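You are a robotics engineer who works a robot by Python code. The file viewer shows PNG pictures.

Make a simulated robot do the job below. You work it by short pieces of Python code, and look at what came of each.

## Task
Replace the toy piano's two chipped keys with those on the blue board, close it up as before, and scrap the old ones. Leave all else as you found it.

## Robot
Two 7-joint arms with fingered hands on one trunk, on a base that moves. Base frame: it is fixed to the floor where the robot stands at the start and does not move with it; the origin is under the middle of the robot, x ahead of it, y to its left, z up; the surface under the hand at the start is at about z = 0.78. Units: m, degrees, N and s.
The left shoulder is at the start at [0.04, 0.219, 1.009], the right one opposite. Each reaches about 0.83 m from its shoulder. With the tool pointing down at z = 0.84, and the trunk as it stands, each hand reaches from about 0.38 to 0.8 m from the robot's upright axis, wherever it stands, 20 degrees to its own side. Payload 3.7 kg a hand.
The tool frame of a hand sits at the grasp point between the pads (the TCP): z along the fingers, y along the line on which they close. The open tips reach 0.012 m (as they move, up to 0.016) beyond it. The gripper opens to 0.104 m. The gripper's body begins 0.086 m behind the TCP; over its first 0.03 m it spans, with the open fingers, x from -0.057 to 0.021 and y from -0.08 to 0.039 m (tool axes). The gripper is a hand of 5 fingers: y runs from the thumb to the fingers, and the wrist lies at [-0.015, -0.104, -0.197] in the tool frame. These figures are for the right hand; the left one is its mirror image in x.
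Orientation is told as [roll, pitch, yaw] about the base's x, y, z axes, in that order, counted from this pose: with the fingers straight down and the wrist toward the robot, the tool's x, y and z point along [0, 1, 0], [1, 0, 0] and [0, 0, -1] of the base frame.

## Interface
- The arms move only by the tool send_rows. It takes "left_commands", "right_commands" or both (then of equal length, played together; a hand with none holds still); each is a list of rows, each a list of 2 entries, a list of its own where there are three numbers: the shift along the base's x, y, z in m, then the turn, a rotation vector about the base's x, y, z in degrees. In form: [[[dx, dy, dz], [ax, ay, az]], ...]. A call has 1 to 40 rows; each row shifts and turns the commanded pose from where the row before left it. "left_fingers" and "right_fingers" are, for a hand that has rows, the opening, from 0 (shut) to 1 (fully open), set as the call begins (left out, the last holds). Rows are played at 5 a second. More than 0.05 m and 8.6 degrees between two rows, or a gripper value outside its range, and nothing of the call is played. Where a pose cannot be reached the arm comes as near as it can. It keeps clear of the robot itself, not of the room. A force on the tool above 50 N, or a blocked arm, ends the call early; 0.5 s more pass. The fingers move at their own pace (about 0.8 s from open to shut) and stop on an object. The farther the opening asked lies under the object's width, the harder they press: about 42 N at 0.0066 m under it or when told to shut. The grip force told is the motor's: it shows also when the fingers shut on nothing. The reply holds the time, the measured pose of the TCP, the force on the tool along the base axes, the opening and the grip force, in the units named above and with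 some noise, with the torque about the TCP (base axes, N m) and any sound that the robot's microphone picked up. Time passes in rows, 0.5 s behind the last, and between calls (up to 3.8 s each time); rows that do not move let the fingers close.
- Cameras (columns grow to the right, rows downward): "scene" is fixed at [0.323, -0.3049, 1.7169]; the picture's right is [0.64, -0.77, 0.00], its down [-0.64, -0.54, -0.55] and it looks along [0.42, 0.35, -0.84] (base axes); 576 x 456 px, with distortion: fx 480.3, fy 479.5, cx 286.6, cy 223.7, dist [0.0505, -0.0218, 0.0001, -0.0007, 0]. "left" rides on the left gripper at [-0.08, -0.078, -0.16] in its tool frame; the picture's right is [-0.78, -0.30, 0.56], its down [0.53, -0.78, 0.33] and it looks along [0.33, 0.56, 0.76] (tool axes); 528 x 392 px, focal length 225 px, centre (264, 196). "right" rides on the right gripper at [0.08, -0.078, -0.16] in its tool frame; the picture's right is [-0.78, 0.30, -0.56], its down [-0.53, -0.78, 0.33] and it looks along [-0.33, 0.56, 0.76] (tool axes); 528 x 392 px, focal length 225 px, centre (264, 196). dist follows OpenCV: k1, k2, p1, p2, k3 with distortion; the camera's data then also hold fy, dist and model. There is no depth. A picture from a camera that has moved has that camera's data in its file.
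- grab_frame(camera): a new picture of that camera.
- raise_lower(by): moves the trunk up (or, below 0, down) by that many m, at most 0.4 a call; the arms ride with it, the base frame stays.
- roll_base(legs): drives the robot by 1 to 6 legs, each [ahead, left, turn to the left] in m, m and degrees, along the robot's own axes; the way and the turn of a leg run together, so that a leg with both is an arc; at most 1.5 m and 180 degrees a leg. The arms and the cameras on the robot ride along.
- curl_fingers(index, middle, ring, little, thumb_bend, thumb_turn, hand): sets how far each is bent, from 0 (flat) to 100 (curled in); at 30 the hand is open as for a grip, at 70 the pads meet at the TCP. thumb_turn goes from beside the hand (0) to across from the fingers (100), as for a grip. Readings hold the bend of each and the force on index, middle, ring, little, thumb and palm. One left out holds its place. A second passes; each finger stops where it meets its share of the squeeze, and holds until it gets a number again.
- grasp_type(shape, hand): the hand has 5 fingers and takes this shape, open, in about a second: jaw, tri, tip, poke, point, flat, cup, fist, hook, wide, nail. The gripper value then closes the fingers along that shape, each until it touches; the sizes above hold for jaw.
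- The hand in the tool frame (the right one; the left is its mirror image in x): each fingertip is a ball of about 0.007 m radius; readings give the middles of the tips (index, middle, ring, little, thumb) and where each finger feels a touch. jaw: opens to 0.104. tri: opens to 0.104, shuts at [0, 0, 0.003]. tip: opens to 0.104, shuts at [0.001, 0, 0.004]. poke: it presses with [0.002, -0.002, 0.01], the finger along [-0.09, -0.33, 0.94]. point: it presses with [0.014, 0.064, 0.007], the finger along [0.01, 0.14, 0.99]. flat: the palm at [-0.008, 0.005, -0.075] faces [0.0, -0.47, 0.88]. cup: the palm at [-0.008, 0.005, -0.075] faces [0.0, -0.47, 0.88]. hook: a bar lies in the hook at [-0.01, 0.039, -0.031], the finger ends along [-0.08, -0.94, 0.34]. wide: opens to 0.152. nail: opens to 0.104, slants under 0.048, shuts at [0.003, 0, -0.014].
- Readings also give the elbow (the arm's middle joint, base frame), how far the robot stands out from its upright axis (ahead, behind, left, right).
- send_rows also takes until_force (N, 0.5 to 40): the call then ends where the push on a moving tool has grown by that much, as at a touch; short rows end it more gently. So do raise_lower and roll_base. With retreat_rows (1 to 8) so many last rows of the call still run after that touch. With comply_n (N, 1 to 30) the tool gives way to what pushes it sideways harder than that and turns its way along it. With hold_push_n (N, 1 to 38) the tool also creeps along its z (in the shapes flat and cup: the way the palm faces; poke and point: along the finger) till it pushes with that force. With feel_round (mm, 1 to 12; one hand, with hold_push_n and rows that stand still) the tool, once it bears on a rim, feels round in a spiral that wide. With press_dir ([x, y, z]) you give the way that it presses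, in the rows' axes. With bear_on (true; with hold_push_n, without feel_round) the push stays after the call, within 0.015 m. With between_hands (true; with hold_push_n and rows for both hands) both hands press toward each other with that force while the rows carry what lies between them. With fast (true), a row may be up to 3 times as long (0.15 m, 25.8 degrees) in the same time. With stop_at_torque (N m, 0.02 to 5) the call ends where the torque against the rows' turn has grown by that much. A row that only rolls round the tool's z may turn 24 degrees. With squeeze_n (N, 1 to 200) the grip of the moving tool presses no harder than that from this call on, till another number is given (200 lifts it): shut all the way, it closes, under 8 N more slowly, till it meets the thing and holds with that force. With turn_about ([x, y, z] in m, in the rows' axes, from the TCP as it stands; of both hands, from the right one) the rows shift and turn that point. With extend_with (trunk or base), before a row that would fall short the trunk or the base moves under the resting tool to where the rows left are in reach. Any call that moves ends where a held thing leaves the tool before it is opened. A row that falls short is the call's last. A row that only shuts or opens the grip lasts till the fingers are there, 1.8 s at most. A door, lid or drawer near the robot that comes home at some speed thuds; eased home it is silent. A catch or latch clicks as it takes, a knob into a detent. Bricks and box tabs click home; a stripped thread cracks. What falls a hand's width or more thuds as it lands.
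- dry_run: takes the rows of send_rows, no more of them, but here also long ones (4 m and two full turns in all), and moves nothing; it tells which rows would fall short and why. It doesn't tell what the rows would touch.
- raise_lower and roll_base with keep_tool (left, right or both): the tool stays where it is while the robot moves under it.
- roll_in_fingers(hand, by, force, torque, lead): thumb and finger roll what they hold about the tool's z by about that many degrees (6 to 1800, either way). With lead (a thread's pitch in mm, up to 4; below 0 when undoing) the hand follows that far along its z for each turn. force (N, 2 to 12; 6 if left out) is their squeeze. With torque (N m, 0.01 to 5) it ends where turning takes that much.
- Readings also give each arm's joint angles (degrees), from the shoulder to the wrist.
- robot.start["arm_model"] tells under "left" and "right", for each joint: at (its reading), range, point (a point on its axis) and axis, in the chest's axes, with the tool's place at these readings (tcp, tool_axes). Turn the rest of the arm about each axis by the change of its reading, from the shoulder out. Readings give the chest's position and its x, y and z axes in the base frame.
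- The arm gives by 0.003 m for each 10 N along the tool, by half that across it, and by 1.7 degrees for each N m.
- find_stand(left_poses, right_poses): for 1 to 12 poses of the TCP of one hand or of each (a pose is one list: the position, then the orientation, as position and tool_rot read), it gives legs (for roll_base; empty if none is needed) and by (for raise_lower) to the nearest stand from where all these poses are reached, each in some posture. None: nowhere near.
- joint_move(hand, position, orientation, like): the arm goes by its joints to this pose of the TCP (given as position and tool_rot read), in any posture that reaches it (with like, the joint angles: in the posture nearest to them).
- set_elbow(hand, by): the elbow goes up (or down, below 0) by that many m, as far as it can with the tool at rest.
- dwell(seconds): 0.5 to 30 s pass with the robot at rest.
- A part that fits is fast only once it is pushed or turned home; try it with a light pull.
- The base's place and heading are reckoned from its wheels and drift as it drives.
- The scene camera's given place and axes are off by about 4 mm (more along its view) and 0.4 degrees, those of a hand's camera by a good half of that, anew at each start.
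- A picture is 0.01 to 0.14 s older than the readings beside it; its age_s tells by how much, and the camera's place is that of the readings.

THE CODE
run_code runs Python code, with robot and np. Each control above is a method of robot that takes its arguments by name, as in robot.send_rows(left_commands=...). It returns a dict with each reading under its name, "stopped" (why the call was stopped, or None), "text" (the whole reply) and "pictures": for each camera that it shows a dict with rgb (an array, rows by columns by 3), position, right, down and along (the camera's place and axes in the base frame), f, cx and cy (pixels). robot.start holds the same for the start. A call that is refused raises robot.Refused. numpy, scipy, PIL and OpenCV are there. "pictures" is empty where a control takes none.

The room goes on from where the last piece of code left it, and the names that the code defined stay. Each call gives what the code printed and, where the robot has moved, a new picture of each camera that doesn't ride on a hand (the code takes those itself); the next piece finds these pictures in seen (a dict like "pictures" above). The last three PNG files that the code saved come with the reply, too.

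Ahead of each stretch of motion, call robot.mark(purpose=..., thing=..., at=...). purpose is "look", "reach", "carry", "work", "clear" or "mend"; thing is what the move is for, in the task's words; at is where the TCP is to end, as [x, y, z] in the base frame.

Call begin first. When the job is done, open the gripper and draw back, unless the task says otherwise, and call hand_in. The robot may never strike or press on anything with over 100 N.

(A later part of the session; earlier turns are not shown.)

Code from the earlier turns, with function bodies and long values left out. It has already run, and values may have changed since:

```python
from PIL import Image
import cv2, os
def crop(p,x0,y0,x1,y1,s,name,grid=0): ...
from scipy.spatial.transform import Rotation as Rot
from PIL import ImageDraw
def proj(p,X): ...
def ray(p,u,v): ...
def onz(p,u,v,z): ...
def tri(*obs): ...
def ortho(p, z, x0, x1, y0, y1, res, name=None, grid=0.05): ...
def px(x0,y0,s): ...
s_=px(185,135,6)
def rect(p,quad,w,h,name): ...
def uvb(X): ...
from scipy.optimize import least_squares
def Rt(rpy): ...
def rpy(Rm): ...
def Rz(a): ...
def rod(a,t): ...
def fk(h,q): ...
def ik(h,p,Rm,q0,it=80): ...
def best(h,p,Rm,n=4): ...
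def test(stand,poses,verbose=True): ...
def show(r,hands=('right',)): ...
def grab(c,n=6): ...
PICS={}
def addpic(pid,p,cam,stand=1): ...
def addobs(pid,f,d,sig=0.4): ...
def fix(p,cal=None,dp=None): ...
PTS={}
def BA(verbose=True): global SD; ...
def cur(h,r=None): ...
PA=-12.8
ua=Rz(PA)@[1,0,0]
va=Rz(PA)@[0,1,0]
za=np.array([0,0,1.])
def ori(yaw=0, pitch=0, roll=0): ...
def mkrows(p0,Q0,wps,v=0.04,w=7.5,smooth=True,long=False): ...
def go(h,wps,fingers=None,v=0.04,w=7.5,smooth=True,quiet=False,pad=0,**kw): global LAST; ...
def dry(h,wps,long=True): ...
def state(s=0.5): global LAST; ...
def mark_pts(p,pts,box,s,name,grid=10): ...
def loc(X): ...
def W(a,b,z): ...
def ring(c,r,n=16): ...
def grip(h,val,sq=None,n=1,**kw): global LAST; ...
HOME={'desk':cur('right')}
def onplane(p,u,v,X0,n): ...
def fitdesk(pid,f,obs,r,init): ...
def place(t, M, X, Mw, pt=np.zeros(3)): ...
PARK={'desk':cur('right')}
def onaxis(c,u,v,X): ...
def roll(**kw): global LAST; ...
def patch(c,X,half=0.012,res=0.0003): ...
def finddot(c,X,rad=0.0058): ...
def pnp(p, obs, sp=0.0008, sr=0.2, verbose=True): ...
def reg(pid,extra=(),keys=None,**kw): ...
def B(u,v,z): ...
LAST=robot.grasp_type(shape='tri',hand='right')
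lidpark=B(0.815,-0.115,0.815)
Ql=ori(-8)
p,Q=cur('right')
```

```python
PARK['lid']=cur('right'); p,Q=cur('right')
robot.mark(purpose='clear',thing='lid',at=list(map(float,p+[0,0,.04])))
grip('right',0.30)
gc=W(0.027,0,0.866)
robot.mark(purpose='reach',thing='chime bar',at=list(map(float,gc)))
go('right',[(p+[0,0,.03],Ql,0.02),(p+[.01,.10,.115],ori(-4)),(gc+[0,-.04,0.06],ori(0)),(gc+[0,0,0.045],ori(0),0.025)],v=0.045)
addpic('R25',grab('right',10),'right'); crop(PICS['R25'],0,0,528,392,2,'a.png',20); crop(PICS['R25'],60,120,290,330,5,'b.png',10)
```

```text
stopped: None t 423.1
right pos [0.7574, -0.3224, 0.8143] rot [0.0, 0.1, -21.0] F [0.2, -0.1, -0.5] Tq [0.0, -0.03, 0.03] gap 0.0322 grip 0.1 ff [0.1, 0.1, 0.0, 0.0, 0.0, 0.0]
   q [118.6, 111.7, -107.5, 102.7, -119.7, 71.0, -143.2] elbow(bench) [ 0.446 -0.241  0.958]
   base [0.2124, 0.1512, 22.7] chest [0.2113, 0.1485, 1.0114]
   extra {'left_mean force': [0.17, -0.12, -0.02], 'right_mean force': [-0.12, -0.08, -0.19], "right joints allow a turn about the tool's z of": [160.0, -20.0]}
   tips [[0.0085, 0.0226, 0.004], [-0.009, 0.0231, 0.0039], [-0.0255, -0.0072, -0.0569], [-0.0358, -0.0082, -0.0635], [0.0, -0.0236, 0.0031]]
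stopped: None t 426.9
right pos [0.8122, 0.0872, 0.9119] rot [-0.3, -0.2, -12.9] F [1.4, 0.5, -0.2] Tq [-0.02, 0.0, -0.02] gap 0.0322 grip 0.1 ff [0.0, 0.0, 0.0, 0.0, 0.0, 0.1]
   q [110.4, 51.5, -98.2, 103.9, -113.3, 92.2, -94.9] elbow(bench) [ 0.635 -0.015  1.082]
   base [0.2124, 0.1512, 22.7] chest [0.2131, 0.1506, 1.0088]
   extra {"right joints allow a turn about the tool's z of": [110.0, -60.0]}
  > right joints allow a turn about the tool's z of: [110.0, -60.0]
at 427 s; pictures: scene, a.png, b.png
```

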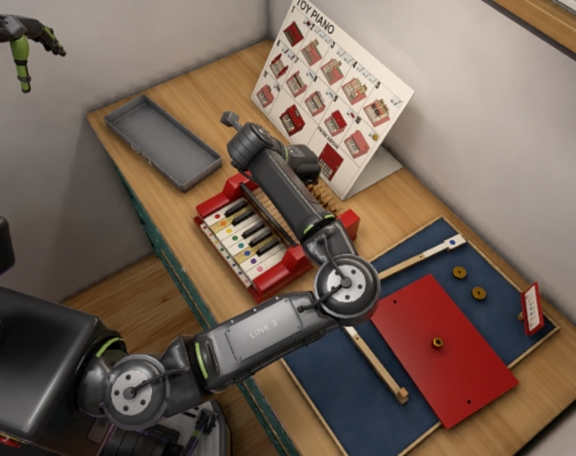

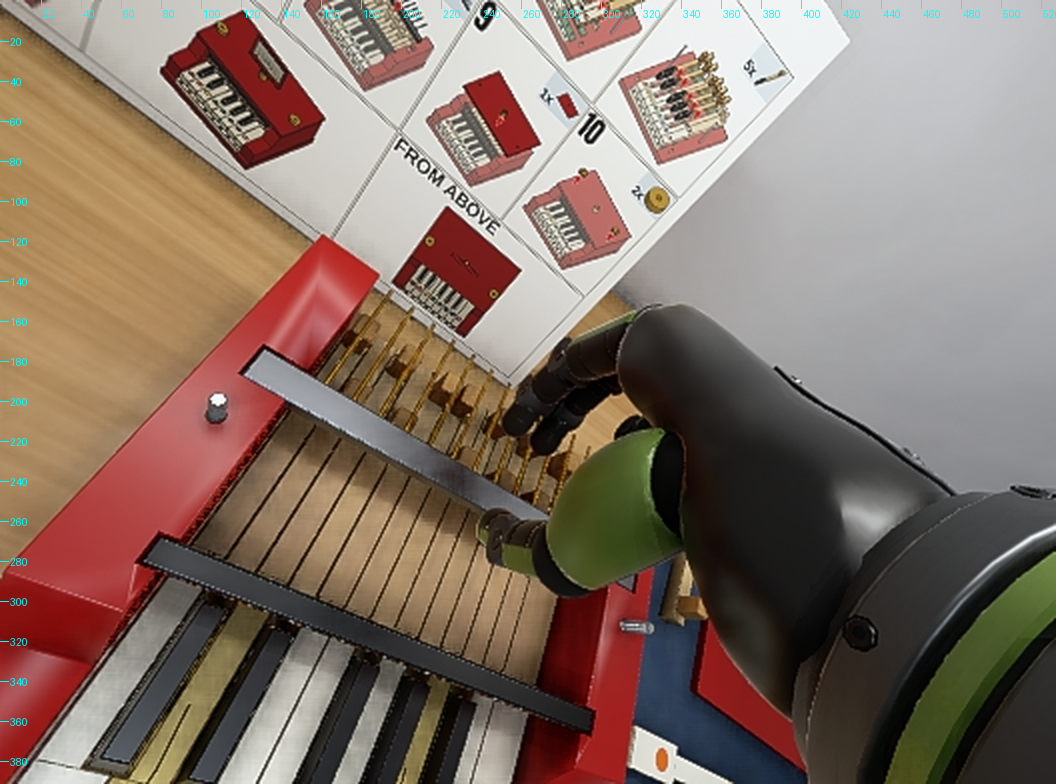

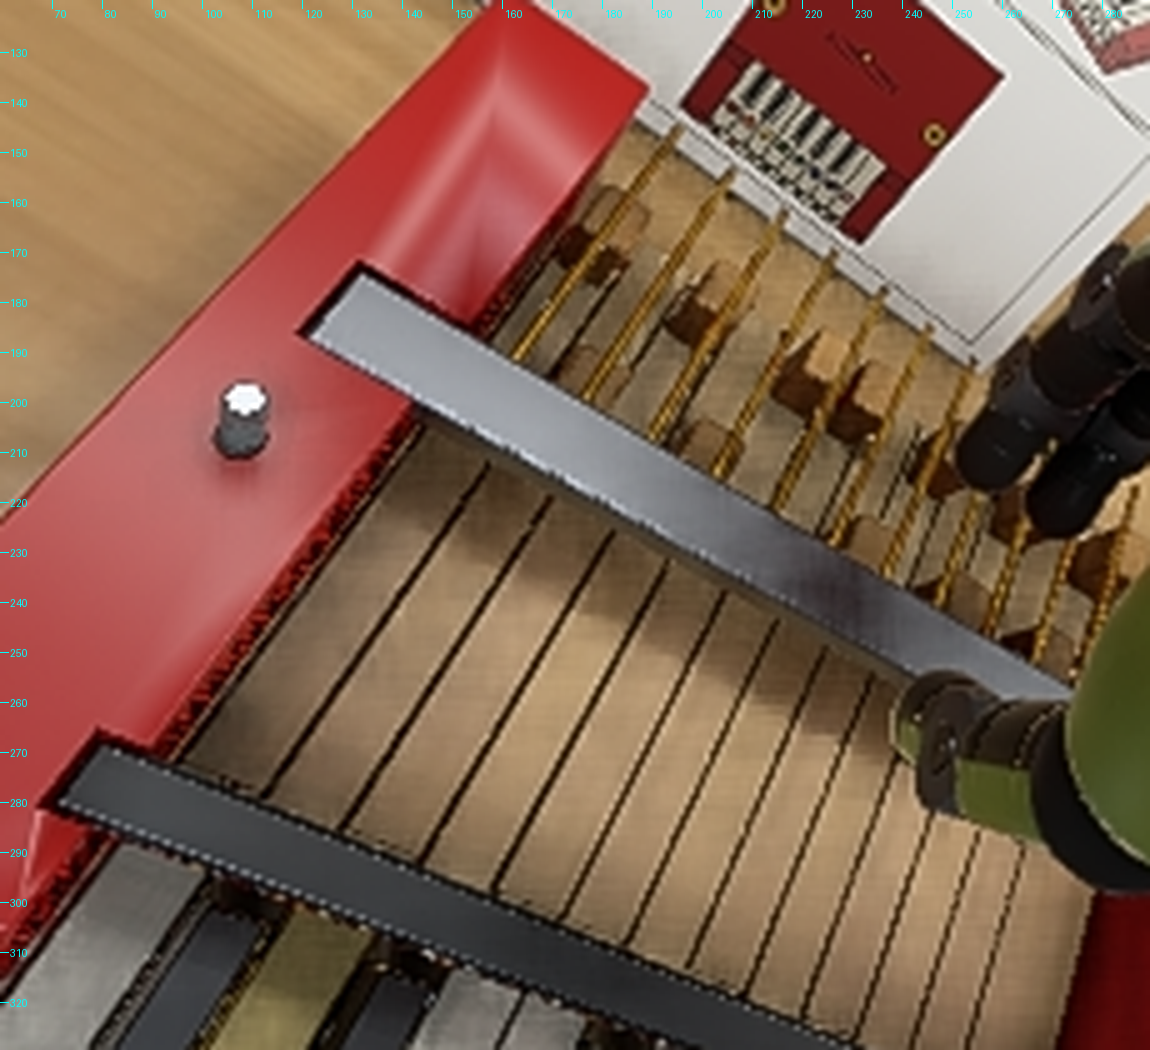

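```python
d=PTS['nutL']-PTS['nutR']; O=(PTS['nutL']+PTS['nutR'])/2*[1,1,0]; print(np.degrees(np.arctan2(-d[0],d[1])),O)
def orthoP(c,z,a0,a1,b0,b1,res,name=None,grid=0.01,gamma=1.0,frame=None):
    As=np.arange(a1,a0,-res); Bs=np.arange(b1,b0,-res); A,Bb=np.meshgrid(As,Bs,indexing='ij')
    o,e1,e2,e3=frame or (O,ua,va,za)
    X=o+A[...,None]*e1+Bb[...,None]*e2+z*e3
    uv=proj(c,X).astype(np.float32); im=cv2.remap(c['rgb'],uv[...,0],uv[...,1],cv2.INTER_CUBIC)
    if gamma!=1: im=(255*(im/255.)**gamma).astype(np.uint8)
    im=Image.fromarray(im); d=ImageDraw.Draw(im)
    for a in np.arange(np.ceil(a0/grid)*grid,a1,grid):
        r=(a1-a)/res; d.line([(0,r),(8,r)],fill=(0,255,255)); d.text((10,r-5),'%d'%round(a*1e3),fill=(0,255,255))
        for b in np.arange(np.ceil(b0/grid)*grid,b1,grid):
            cc=(b1-b)/res; d.rectangle([cc-.5,r-.5,cc+.5,r+.5],fill=(0,255,255))
    for b in np.arange(np.ceil(b0/grid)*grid,b1,grid):
        cc=(b1-b)/res; d.line([(cc,0),(cc,8)],fill=(0,255,255)); d.text((cc-8,10),'%d'%round(b*1e3),fill=(0,255,255))
    if name: im.save(name)
    return im
g5=px(60,120,5); cS=fix(PICS['S23'])
c25=reg('R25',[('Odot',px(0,0,2)(662,760),.5),('cardTR',px(0,0,2)(850,41),.7)])
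for nm,qs,qr in [('chFL',(467,181),(303,333)),('chBL',(493,165),(364,270)),('railFL',(330,295),(56,803)),('railBL',(347,283),(103,737)),('cheekLback_in',(664,117),(650,90)),('stud',(424,177),(245,398)),('tine0',(668,130),(681,128)),('tine4',(764,233),(886,288)),('tine5',(787,255),(931,326)),('tine6',(809,278),(975,360))]:
    X,e=tri((cS,*s_(*qs)),(c25,*g5(*qr))); print(nm,loc(X),e)
orthoP(c25,0.868,-0.07,0.12,-0.135,0.135,0.0002,'a.png')
orthoP(c25,0.858,0.0,0.12,-0.06,0.11,0.00015,'b.png',gamma=.8)
orthoP(cS,0.858,0.0,0.12,-0.11,0.11,0.0002,'c.png',gamma=.8)
```

```text
-12.832856501956151 [0.7876 0.0912 0.    ]
pnp n=3 dpos [0.  0.2 0.1] drot [ 0.09 -0.01  0.04] err [0.  0.  0.2]
chFL [0.0209 0.1154 0.8657] [array([-0.3,  0.2]), array([ 0.5, -0.5])]
chBL [0.0338 0.1142 0.8683] [array([ 0.2, -0.1]), array([-0.2,  0.3])]
railFL [-0.0515  0.1007  0.8664] [array([-0.4,  0. ]), array([ 0.9, -0.5])]
railBL [-0.0428  0.1014  0.8664] [array([-0.1,  0. ]), array([ 0.3, -0.2])]
cheekLback_in [0.1014 0.0954 0.8674] [array([ 0.1, -0.2]), array([-0.1,  0.2])]
stud [0.0008 0.1124 0.8857] [array([-0.1,  0.1]), array([ 0.2, -0.2])]
tine0 [0.0957 0.0863 0.8711] [array([-0.1,  0.2]), array([ 0.1, -0.2])]
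tine4 [0.0987 0.0301 0.8621] [array([-0.1,  0.2]), array([ 0.1, -0.2])]
tine5 [0.098  0.0163 0.8618] [array([-0.4,  0.5]), array([ 0.3, -0.7])]
tine6 [0.0974 0.0028 0.8618] [array([-0.5,  0.7]), array([ 0.4, -0.8])]
at 427 s; pictures: a.png, b.png, c.png
```

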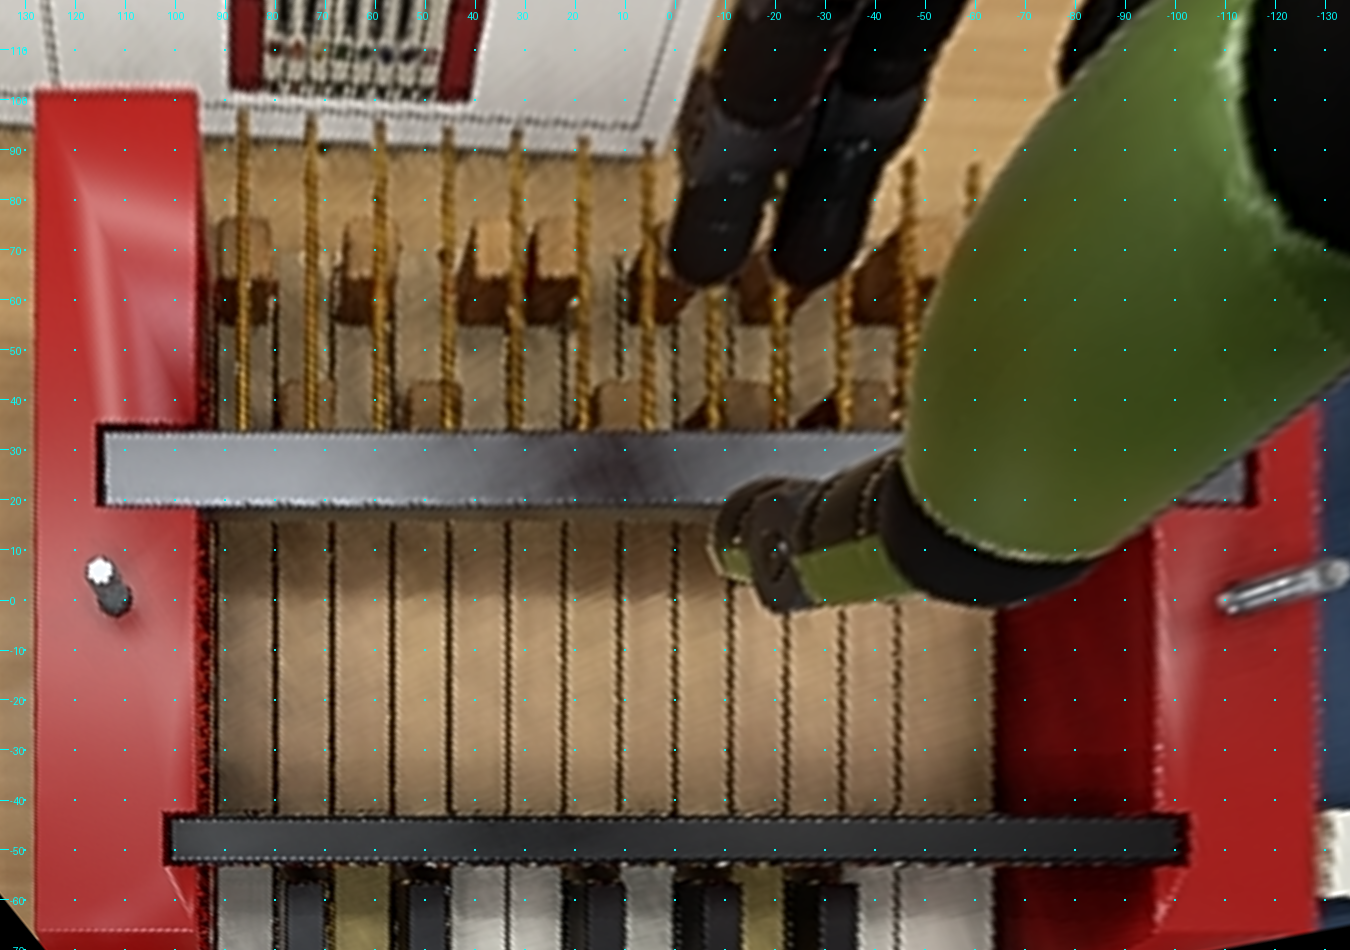

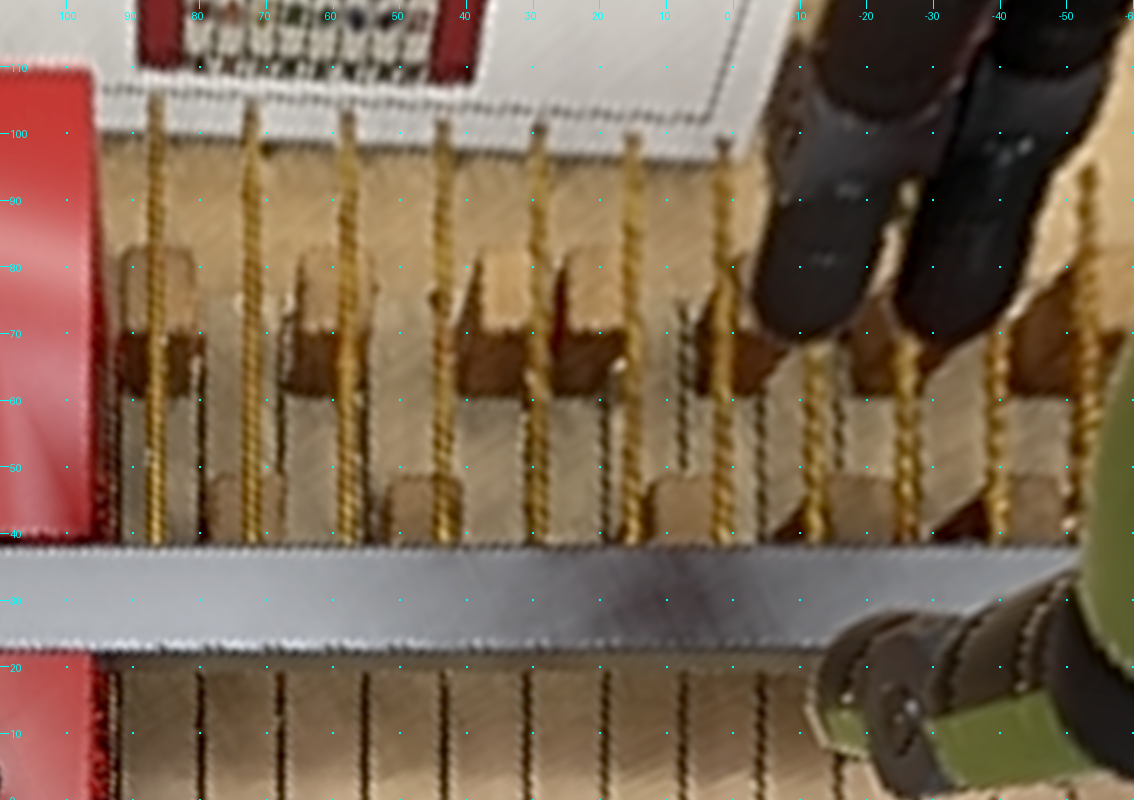

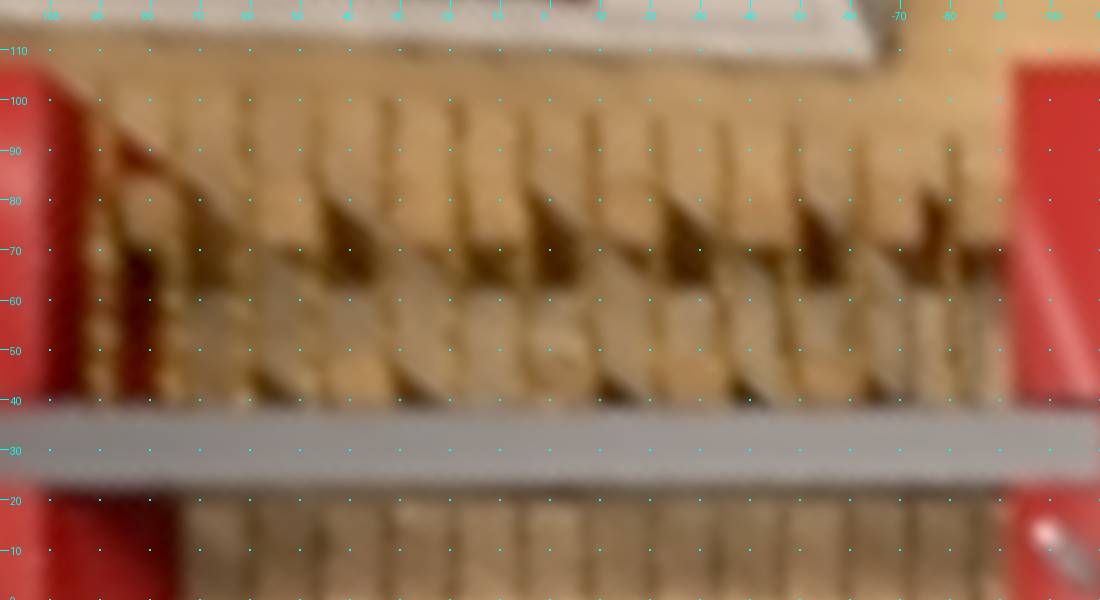

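```python
LAST=robot.grasp_type(shape='tip',hand='right')
gc=W(0.0267,-0.0042,0.866)
go('right',[(gc+[0,0,.014],ori(0))],fingers=0.27,v=0.008,smooth=False)
print(loc(cur('right')[0]),LAST['right_fingertips'])
go('right',[(gc,ori(0))],v=0.0015,until_force=3,smooth=False)
print(loc(cur('right')[0]),LAST['right_fingertips'])
addpic('R26',grab('right'),'right'); crop(PICS['R26'],200,180,310,290,8,'a.png',10)
```

```text
stopped: None t 429.1
right pos [0.8151, 0.0805, 0.8795] rot [0.0, 0.2, -13.0] F [-0.1, 0.1, -0.2] Tq [0.01, 0.01, 0.01] gap 0.0353 grip 0.0 ff [0.0, 0.0, 0.0, 0.1, 0.1, 0.0]
   q [107.0, 53.2, -99.5, 105.1, -115.9, 89.1, -93.5] elbow(bench) [ 0.634 -0.021  1.067]
   base [0.2124, 0.1512, 22.7] chest [0.2132, 0.1505, 1.0088]
   extra {"right joints allow a turn about the tool's z of": [120.0, -60.0]}
  > right joints allow a turn about the tool's z of: [120.0, -60.0]
[ 0.0291 -0.0043  0.8795] [[-0.0003, 0.0235, 0.0039], [-0.0083, -0.0041, -0.0466], [-0.025, -0.0067, -0.0553], [-0.0365, -0.0081, -0.0617], [0.0005, -0.0255, 0.0031]]
stopped: None t 431.5
right pos [0.8119, 0.0817, 0.8692] rot [0.1, 0.1, -12.6] F [0.0, -0.4, 1.4] Tq [0.01, -0.04, -0.04] gap 0.0248 grip 0.1 ff [3.5, 0.0, 0.0, 0.1, 0.0, 0.0]
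   q [107.0, 53.5, -101.5, 106.4, -116.9, 87.3, -92.0] elbow(bench) [ 0.636 -0.02   1.065]
   base [0.2124, 0.1512, 22.7] chest [0.2128, 0.1505, 1.0089]
   extra {'right_touch': [[0.001, 0.0224, 0.0048], None, None, None, None], "right joints allow a turn about the tool's z of": [130.0, -60.0]}
  > right joints allow a turn about the tool's z of: [130.0, -60.0]
[ 0.0258 -0.0038  0.8692] [[0.0003, 0.0222, 0.0047], [-0.0092, -0.0028, -0.0465], [-0.025, -0.0067, -0.0553], [-0.0365, -0.0081, -0.0617], [0.0, -0.0215, 0.003]]
at 432 s; pictures: scene, a.png
```

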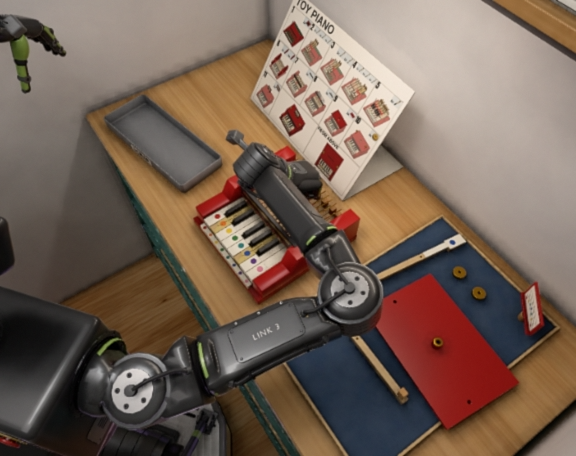

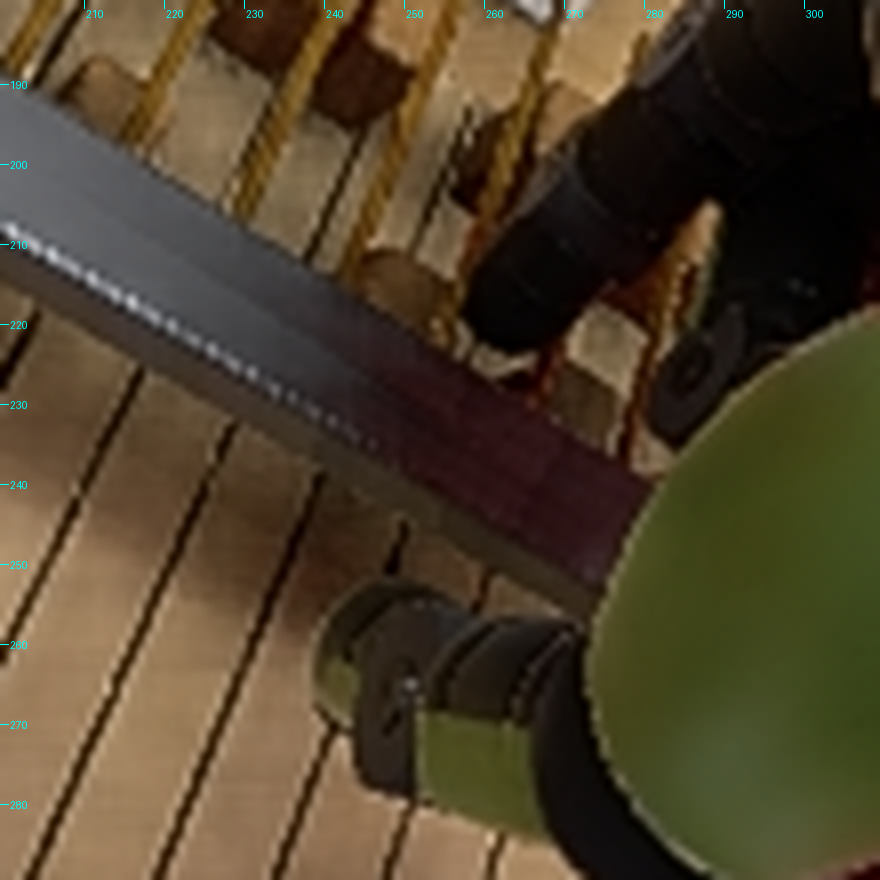

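```python
grip('right',0,18,n=2)
HOME['chime']=cur('right'); print(loc(HOME['chime'][0]))
addpic('R27',grab('right'),'right'); crop(PICS['R27'],200,180,310,290,8,'a.png',10); crop(PICS['R27'],0,0,528,392,2,'b.png',20)
```

```text
stopped: None t 432.8
right pos [0.8111, 0.081, 0.8665] rot [0.1, 0.2, -12.6] F [1.2, -1.1, 0.2] Tq [0.0, -0.01, -0.03] gap 0.0095 grip 14.2 ff [20.2, 0.0, 0.1, 0.0, 16.2, 0.0]
   q [106.9, 53.6, -101.6, 106.4, -116.9, 87.3, -92.0] elbow(bench) [ 0.633 -0.025  1.064]
   base [0.2124, 0.1512, 22.7] chest [0.2134, 0.1503, 1.0089]
   extra {'left_mean force': [-0.15, -0.13, -0.22], 'right_mean force': [0.99, -1.1, 0.82], 'right_touch': [[0.0011, 0.0088, 0.0041], None, None, None, [-0.0005, -0.0087, 0.0032]], "right joints allow a turn about the tool's z of": [130.0, -60.0]}
   tips [[0.0012, 0.0117, 0.004], [-0.0091, -0.0026, -0.0517], [-0.0245, -0.0062, -0.0608], [-0.0361, -0.0076, -0.0652], [0.0, -0.0128, 0.0031]]
[ 0.0251 -0.0047  0.8665]
at 433 s; pictures: scene, a.png, b.png
```

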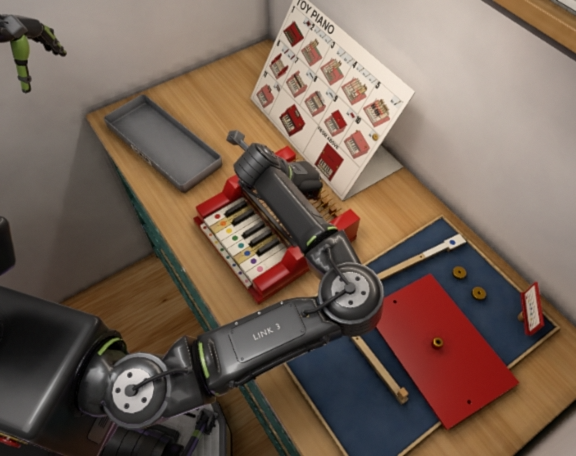

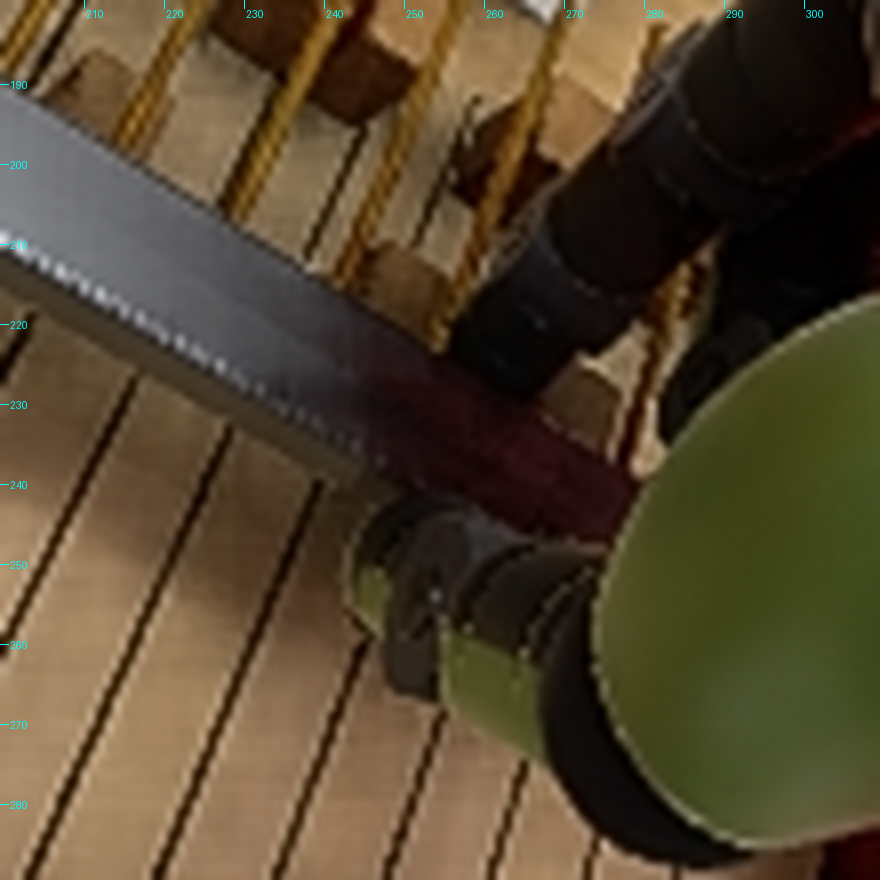

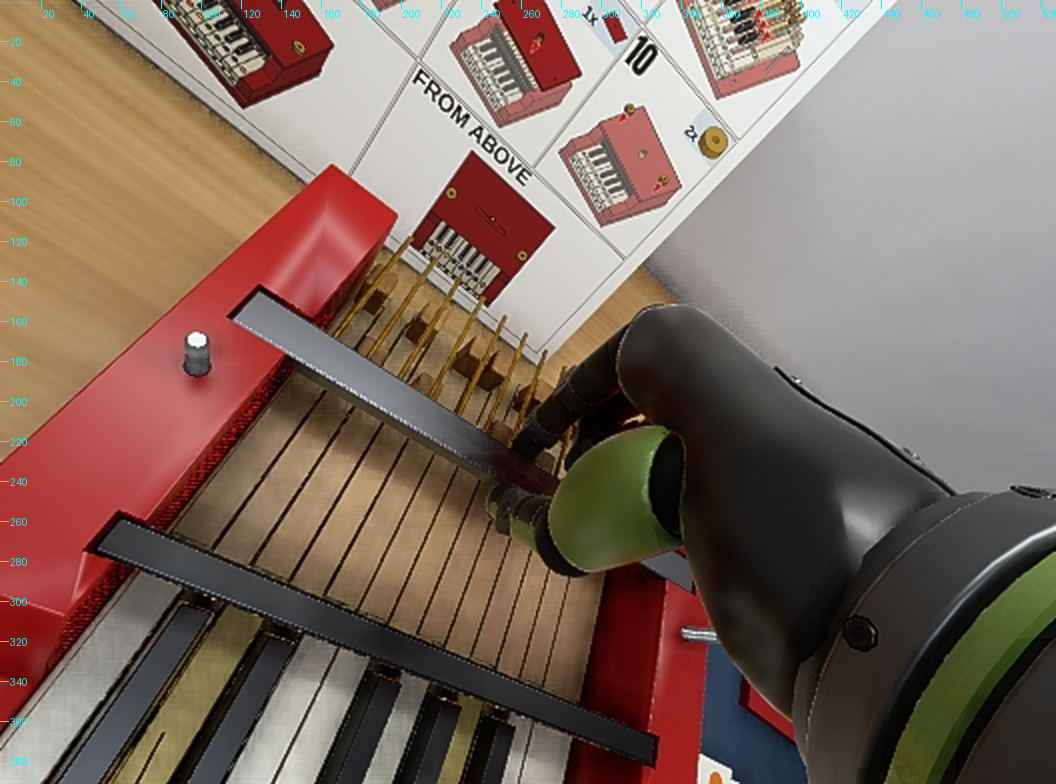

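```python
Rl=Rz(-8.2)
def LID(a,b,z): # point of the parked lid, counted like the piano
    return PARK['lid'][0]*[1,1,0]+Rl@((a-0.0158)*ua+b*va)+z*za
chp=LID(0.060,-0.004,0.808)
robot.mark(purpose='carry',thing='chime bar, onto the parked lid',at=list(map(float,chp)))
p,Q=cur('right')
go('right',[(p+[0,0,.035],ori(0))],v=0.004,until_force=9,smooth=False)
print(loc(cur('right')[0]),LAST['right_fingertips'])
addpic('R28',grab('right'),'right'); crop(PICS['R28'],0,0,528,392,2,'a.png',20)
crop(grab('scene'),185,100,400,310,5,'b.png',10)
```

```text
stopped: None t 435.1
right pos [0.8124, 0.08, 0.901] rot [-0.1, -0.2, -12.7] F [-0.3, -0.5, -2.9] Tq [-0.01, 0.05, -0.01] gap 0.0091 grip 18.0 ff [20.4, 0.0, 0.0, 0.0, 17.5, 0.0]
   q [110.1, 53.1, -99.5, 104.9, -114.0, 90.5, -95.1] elbow(bench) [ 0.632 -0.023  1.079]
   base [0.2124, 0.1512, 22.7] chest [0.2135, 0.1505, 1.0089]
   extra {'right_touch': [[0.0009, 0.0089, 0.0046], None, None, None, [0.0006, -0.0083, 0.003]], "right joints allow a turn about the tool's z of": [110.0, -60.0]}
  > right joints allow a turn about the tool's z of: [110.0, -60.0]
[ 0.0266 -0.0054  0.901 ] [[0.0012, 0.0117, 0.004], [-0.0076, -0.0016, -0.059], [-0.0244, -0.0055, -0.0648], [-0.0366, -0.0046, -0.07], [0.0009, -0.0134, 0.0028]]
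at 435 s; pictures: scene, a.png, b.png
```

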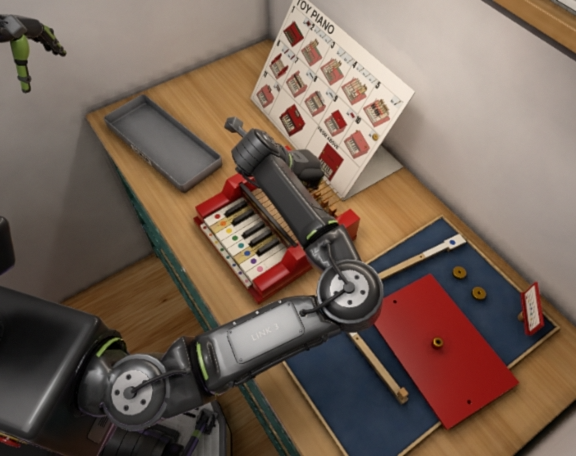

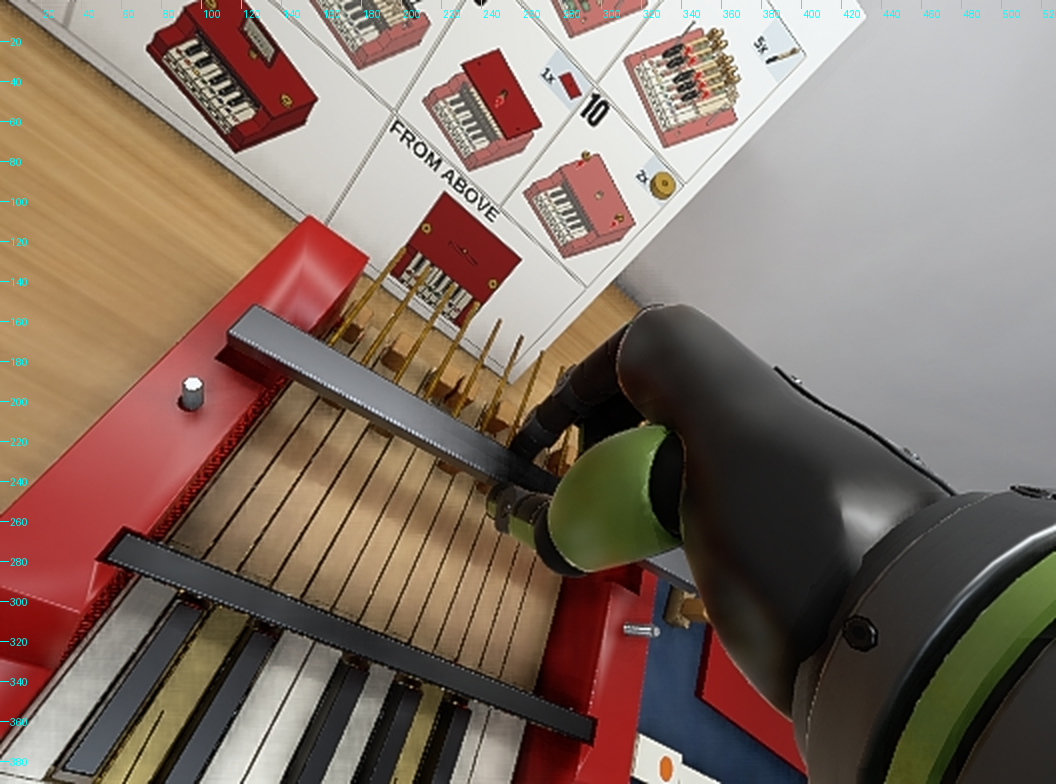

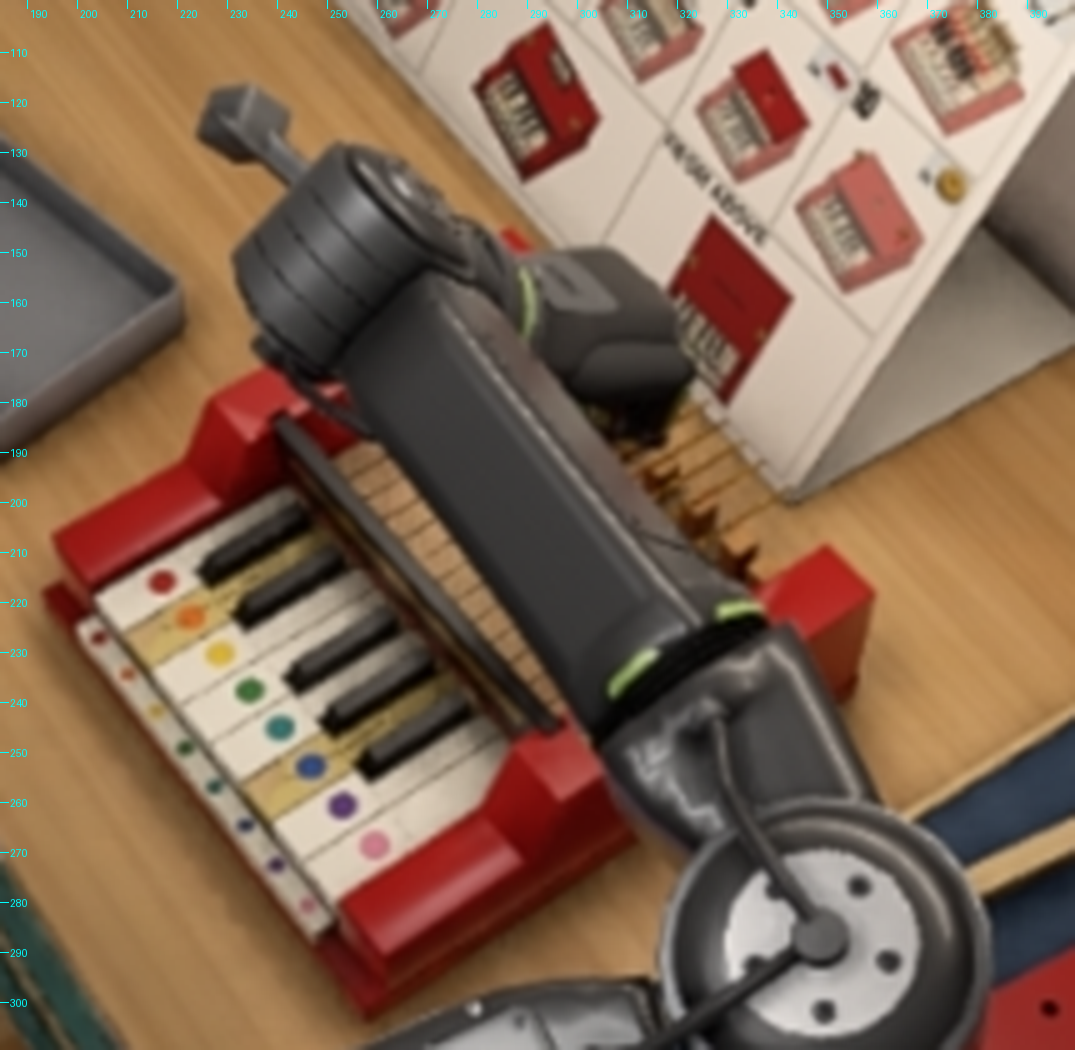

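```python
def fitbody(c,model,obs,t0,M0,extra=None,st=0.004,sr=0.15,sig=0.5,verbose=True):
    def un(x): return t0+x[:3],Rot.from_rotvec(x[3:]).as_matrix()@M0
    def res(x):
        t,M=un(x); o=[(proj(c,t+M@model[k])-q)/sig for k,q in obs.items()]
        o+=[x[:3]/st,x[3:]/sr]
        if extra: o.append(np.ravel(extra(t,M)))
        return np.concatenate(o)
    s=least_squares(res,np.zeros(6),x_scale=[1e-3]*3+[1e-2]*3,loss='soft_l1',f_scale=2); t,M=un(s.x)
    if verbose: print('res',np.round(s.fun[:2*len(obs)]*sig,1),'\n origin',loc(t),'rot',np.round(Rot.from_matrix(Rz(-PA)@M).as_euler('xyz',degrees=True),2))
    return t,M
f2=px(0,0,2); c27=fix(PICS['R27'])
CH0=np.array([0.0267,-0.004,0.8625])
q27={'BL':((259,288),.867),'FL':((232,318),.867),'t0':((412,237),.861),'t4':((504,316),.861),'t5':((526,335),.861),'t6':((546,351),.861)}
CHM={k:loc(onz(c27,*f2(*q),z))-CH0 for k,(q,z) in q27.items()}; print(CHM)
p,Q=cur('right'); t0=W(*CH0)+p-HOME['chime'][0]
t,M=fitbody(fix(PICS['R28']),CHM,{k:f2(*q) for k,q in {'BL':(257,306),'FL':(228,334),'t0':(404,248),'t4':(500,320),'t5':(522,336),'t6':(543,352)}.items()},t0,Rz(PA),st=0.0015)
ct,cM=Q.T@(t-p),Q.T@M
pp,QQ=place(ct,cM,LID(0.060,-0.004,0.8045),Rz(PA-8.2)); print(pp,rpy(QQ))
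Q1=Rz(8.2)@QQ
go('right',[(p+[0,-.01,.022],Q1,0.015),(pp+[0,0.03,.115],QQ),(pp+[0,0,.06],QQ,0.025),(pp+[0,0,.022],QQ,0.02)],v=0.03,w=3)
addpic('R29',grab('right'),'right'); crop(PICS['R29'],0,0,528,392,2,'a.png',20)
addpic('S29',grab('scene',12),'scene'); crop(PICS['S29'],185,135,370,310,6,'b.png',10)
```

```text
{'BL': array([0.0079, 0.1195, 0.0045]), 'FL': array([-0.0068,  0.119 ,  0.0045]), 't0': array([ 0.0761,  0.0909, -0.0015]), 't4': array([ 0.0712,  0.0355, -0.0015]), 't5': array([ 0.0699,  0.0209, -0.0015]), 't6': array([ 0.0693,  0.0075, -0.0015])}
res [-1.  -0.5  0.8  0.3  0.2  0.2 -0.4 -0.3  0.1  0.4  0.2 -0.2] 
 origin [ 0.0275 -0.0051  0.8968] rot [-4.85 -0.14  0.74]
[ 0.7962 -0.3423  0.8087] [  4.7514  -0.005  -21.6425]
stopped: None t 440.2
right pos [0.7933, -0.3413, 0.8333] rot [4.8, -0.4, -21.6] F [-1.0, 0.4, -3.0] Tq [0.0, 0.0, 0.0] gap 0.0091 grip 18.5 ff [20.3, 0.1, 0.1, 0.0, 17.2, 0.1]
   q [110.3, 105.5, -100.1, 90.6, -110.6, 65.0, -146.9] elbow(bench) [ 0.472 -0.234  0.981]
   base [0.2124, 0.1512, 22.7] chest [0.2115, 0.1478, 1.0065]
   extra {'right_touch': [[0.0009, 0.0088, 0.0044], None, None, None, [0.0007, -0.0085, 0.0032]], "right joints allow a turn about the tool's z of": [130.0, -10.0]}
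  > right joints allow a turn about the tool's z of: [130.0, -10.0]
at 440 s; pictures: scene, a.png, b.png
```

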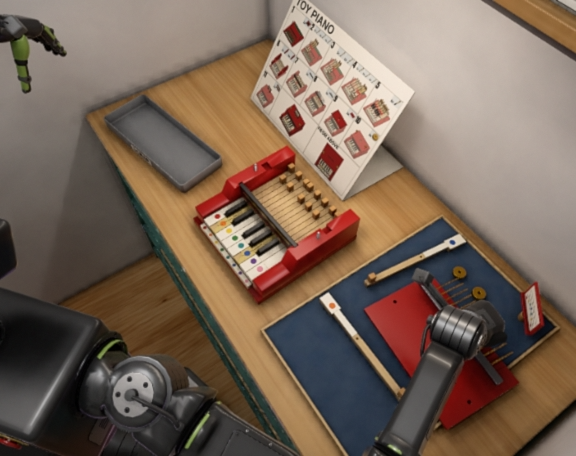

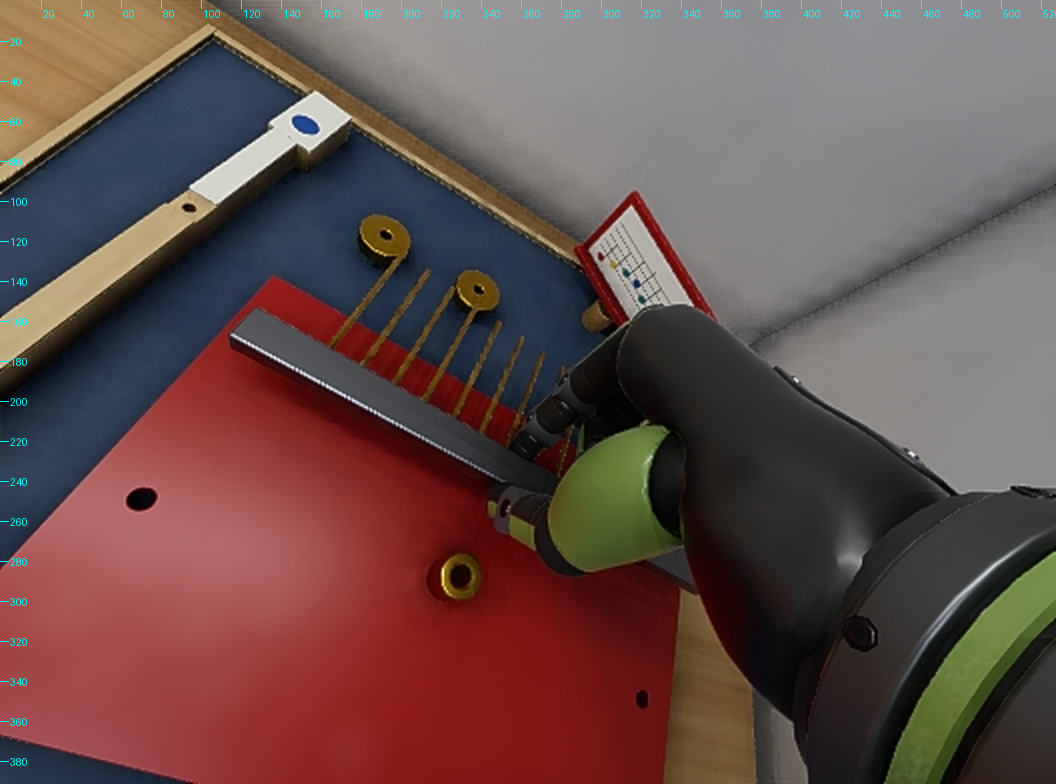

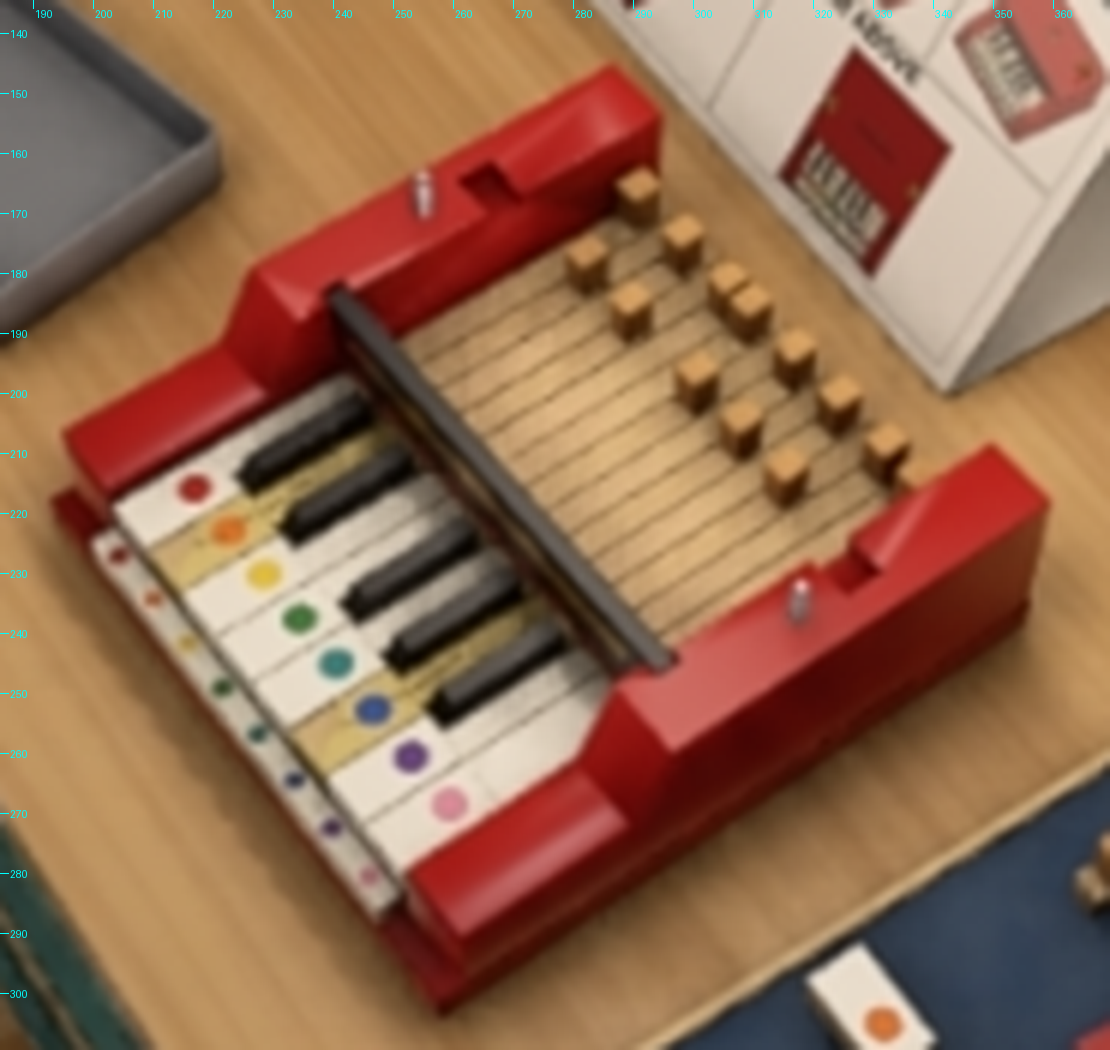

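```python
p,Q=cur('right')
go('right',[(np.r_[pp[:2],p[2]-.033],QQ)],v=0.003,until_force=4.5,smooth=False)
state(); show(LAST)
addpic('R30',grab('right'),'right'); crop(PICS['R30'],0,0,528,392,2,'a.png',20)
```

```text
stopped: stopped in row 11 (right hand): the force on the tool changed by as much as was asked; the commanded pose now lies on the row's line, as far along as the tool got t 442.9
right pos [0.797, -0.3415, 0.8107] rot [5.1, 0.2, -21.8] F [-1.0, -0.5, -1.9] Tq [0.01, 0.0, 0.01] gap 0.0091 grip 18.0 ff [22.0, 0.0, 0.0, 0.0, 16.9, 0.0]
   q [114.9, 105.7, -108.1, 89.3, -111.5, 61.6, -146.7] elbow(bench) [ 0.471 -0.234  0.979]
   base [0.2124, 0.1512, 22.7] chest [0.2114, 0.148, 1.0137]
   extra {'right_touch': [[0.0006, 0.0085, 0.0051], None, None, None, [0.0009, -0.0082, 0.0027]], "right joints allow a turn about the tool's z of": [130.0, -10.0], 'stopped in row 11 (right hand)': "the force on the tool changed by as much as was asked; the commanded pose now lies on the row's line, as far along as the tool got"}
  > right joints allow a turn about the tool's z of: [130.0, -10.0]
  > stopped in row 11 (right hand): the force on the tool changed by as much as was asked; the commanded pose now lies on the row's line, as far along as the tool got
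stopped: None t 443.4
right pos [0.797, -0.3415, 0.8107] rot [5.1, 0.2, -21.8] F [0.7, -0.2, -0.8] Tq [-0.03, 0.04, 0.0] gap 0.0091 grip 18.1 ff [21.9, 0.0, 0.1, 0.0, 17.0, 0.0]
   q [114.9, 105.7, -108.1, 89.4, -111.5, 61.6, -146.7] elbow(bench) [ 0.471 -0.234  0.979]
   base [0.2124, 0.1512, 22.7] chest [0.2115, 0.148, 1.0137]
   extra {'left_mean force': [-0.26, 0.27, 0.12], 'right_mean force': [0.22, -0.51, -1.0], 'right_touch': [[0.0011, 0.0095, 0.0051], None, None, None, [0.0014, -0.0074, 0.003]]}
at 443 s; pictures: scene, a.png
```

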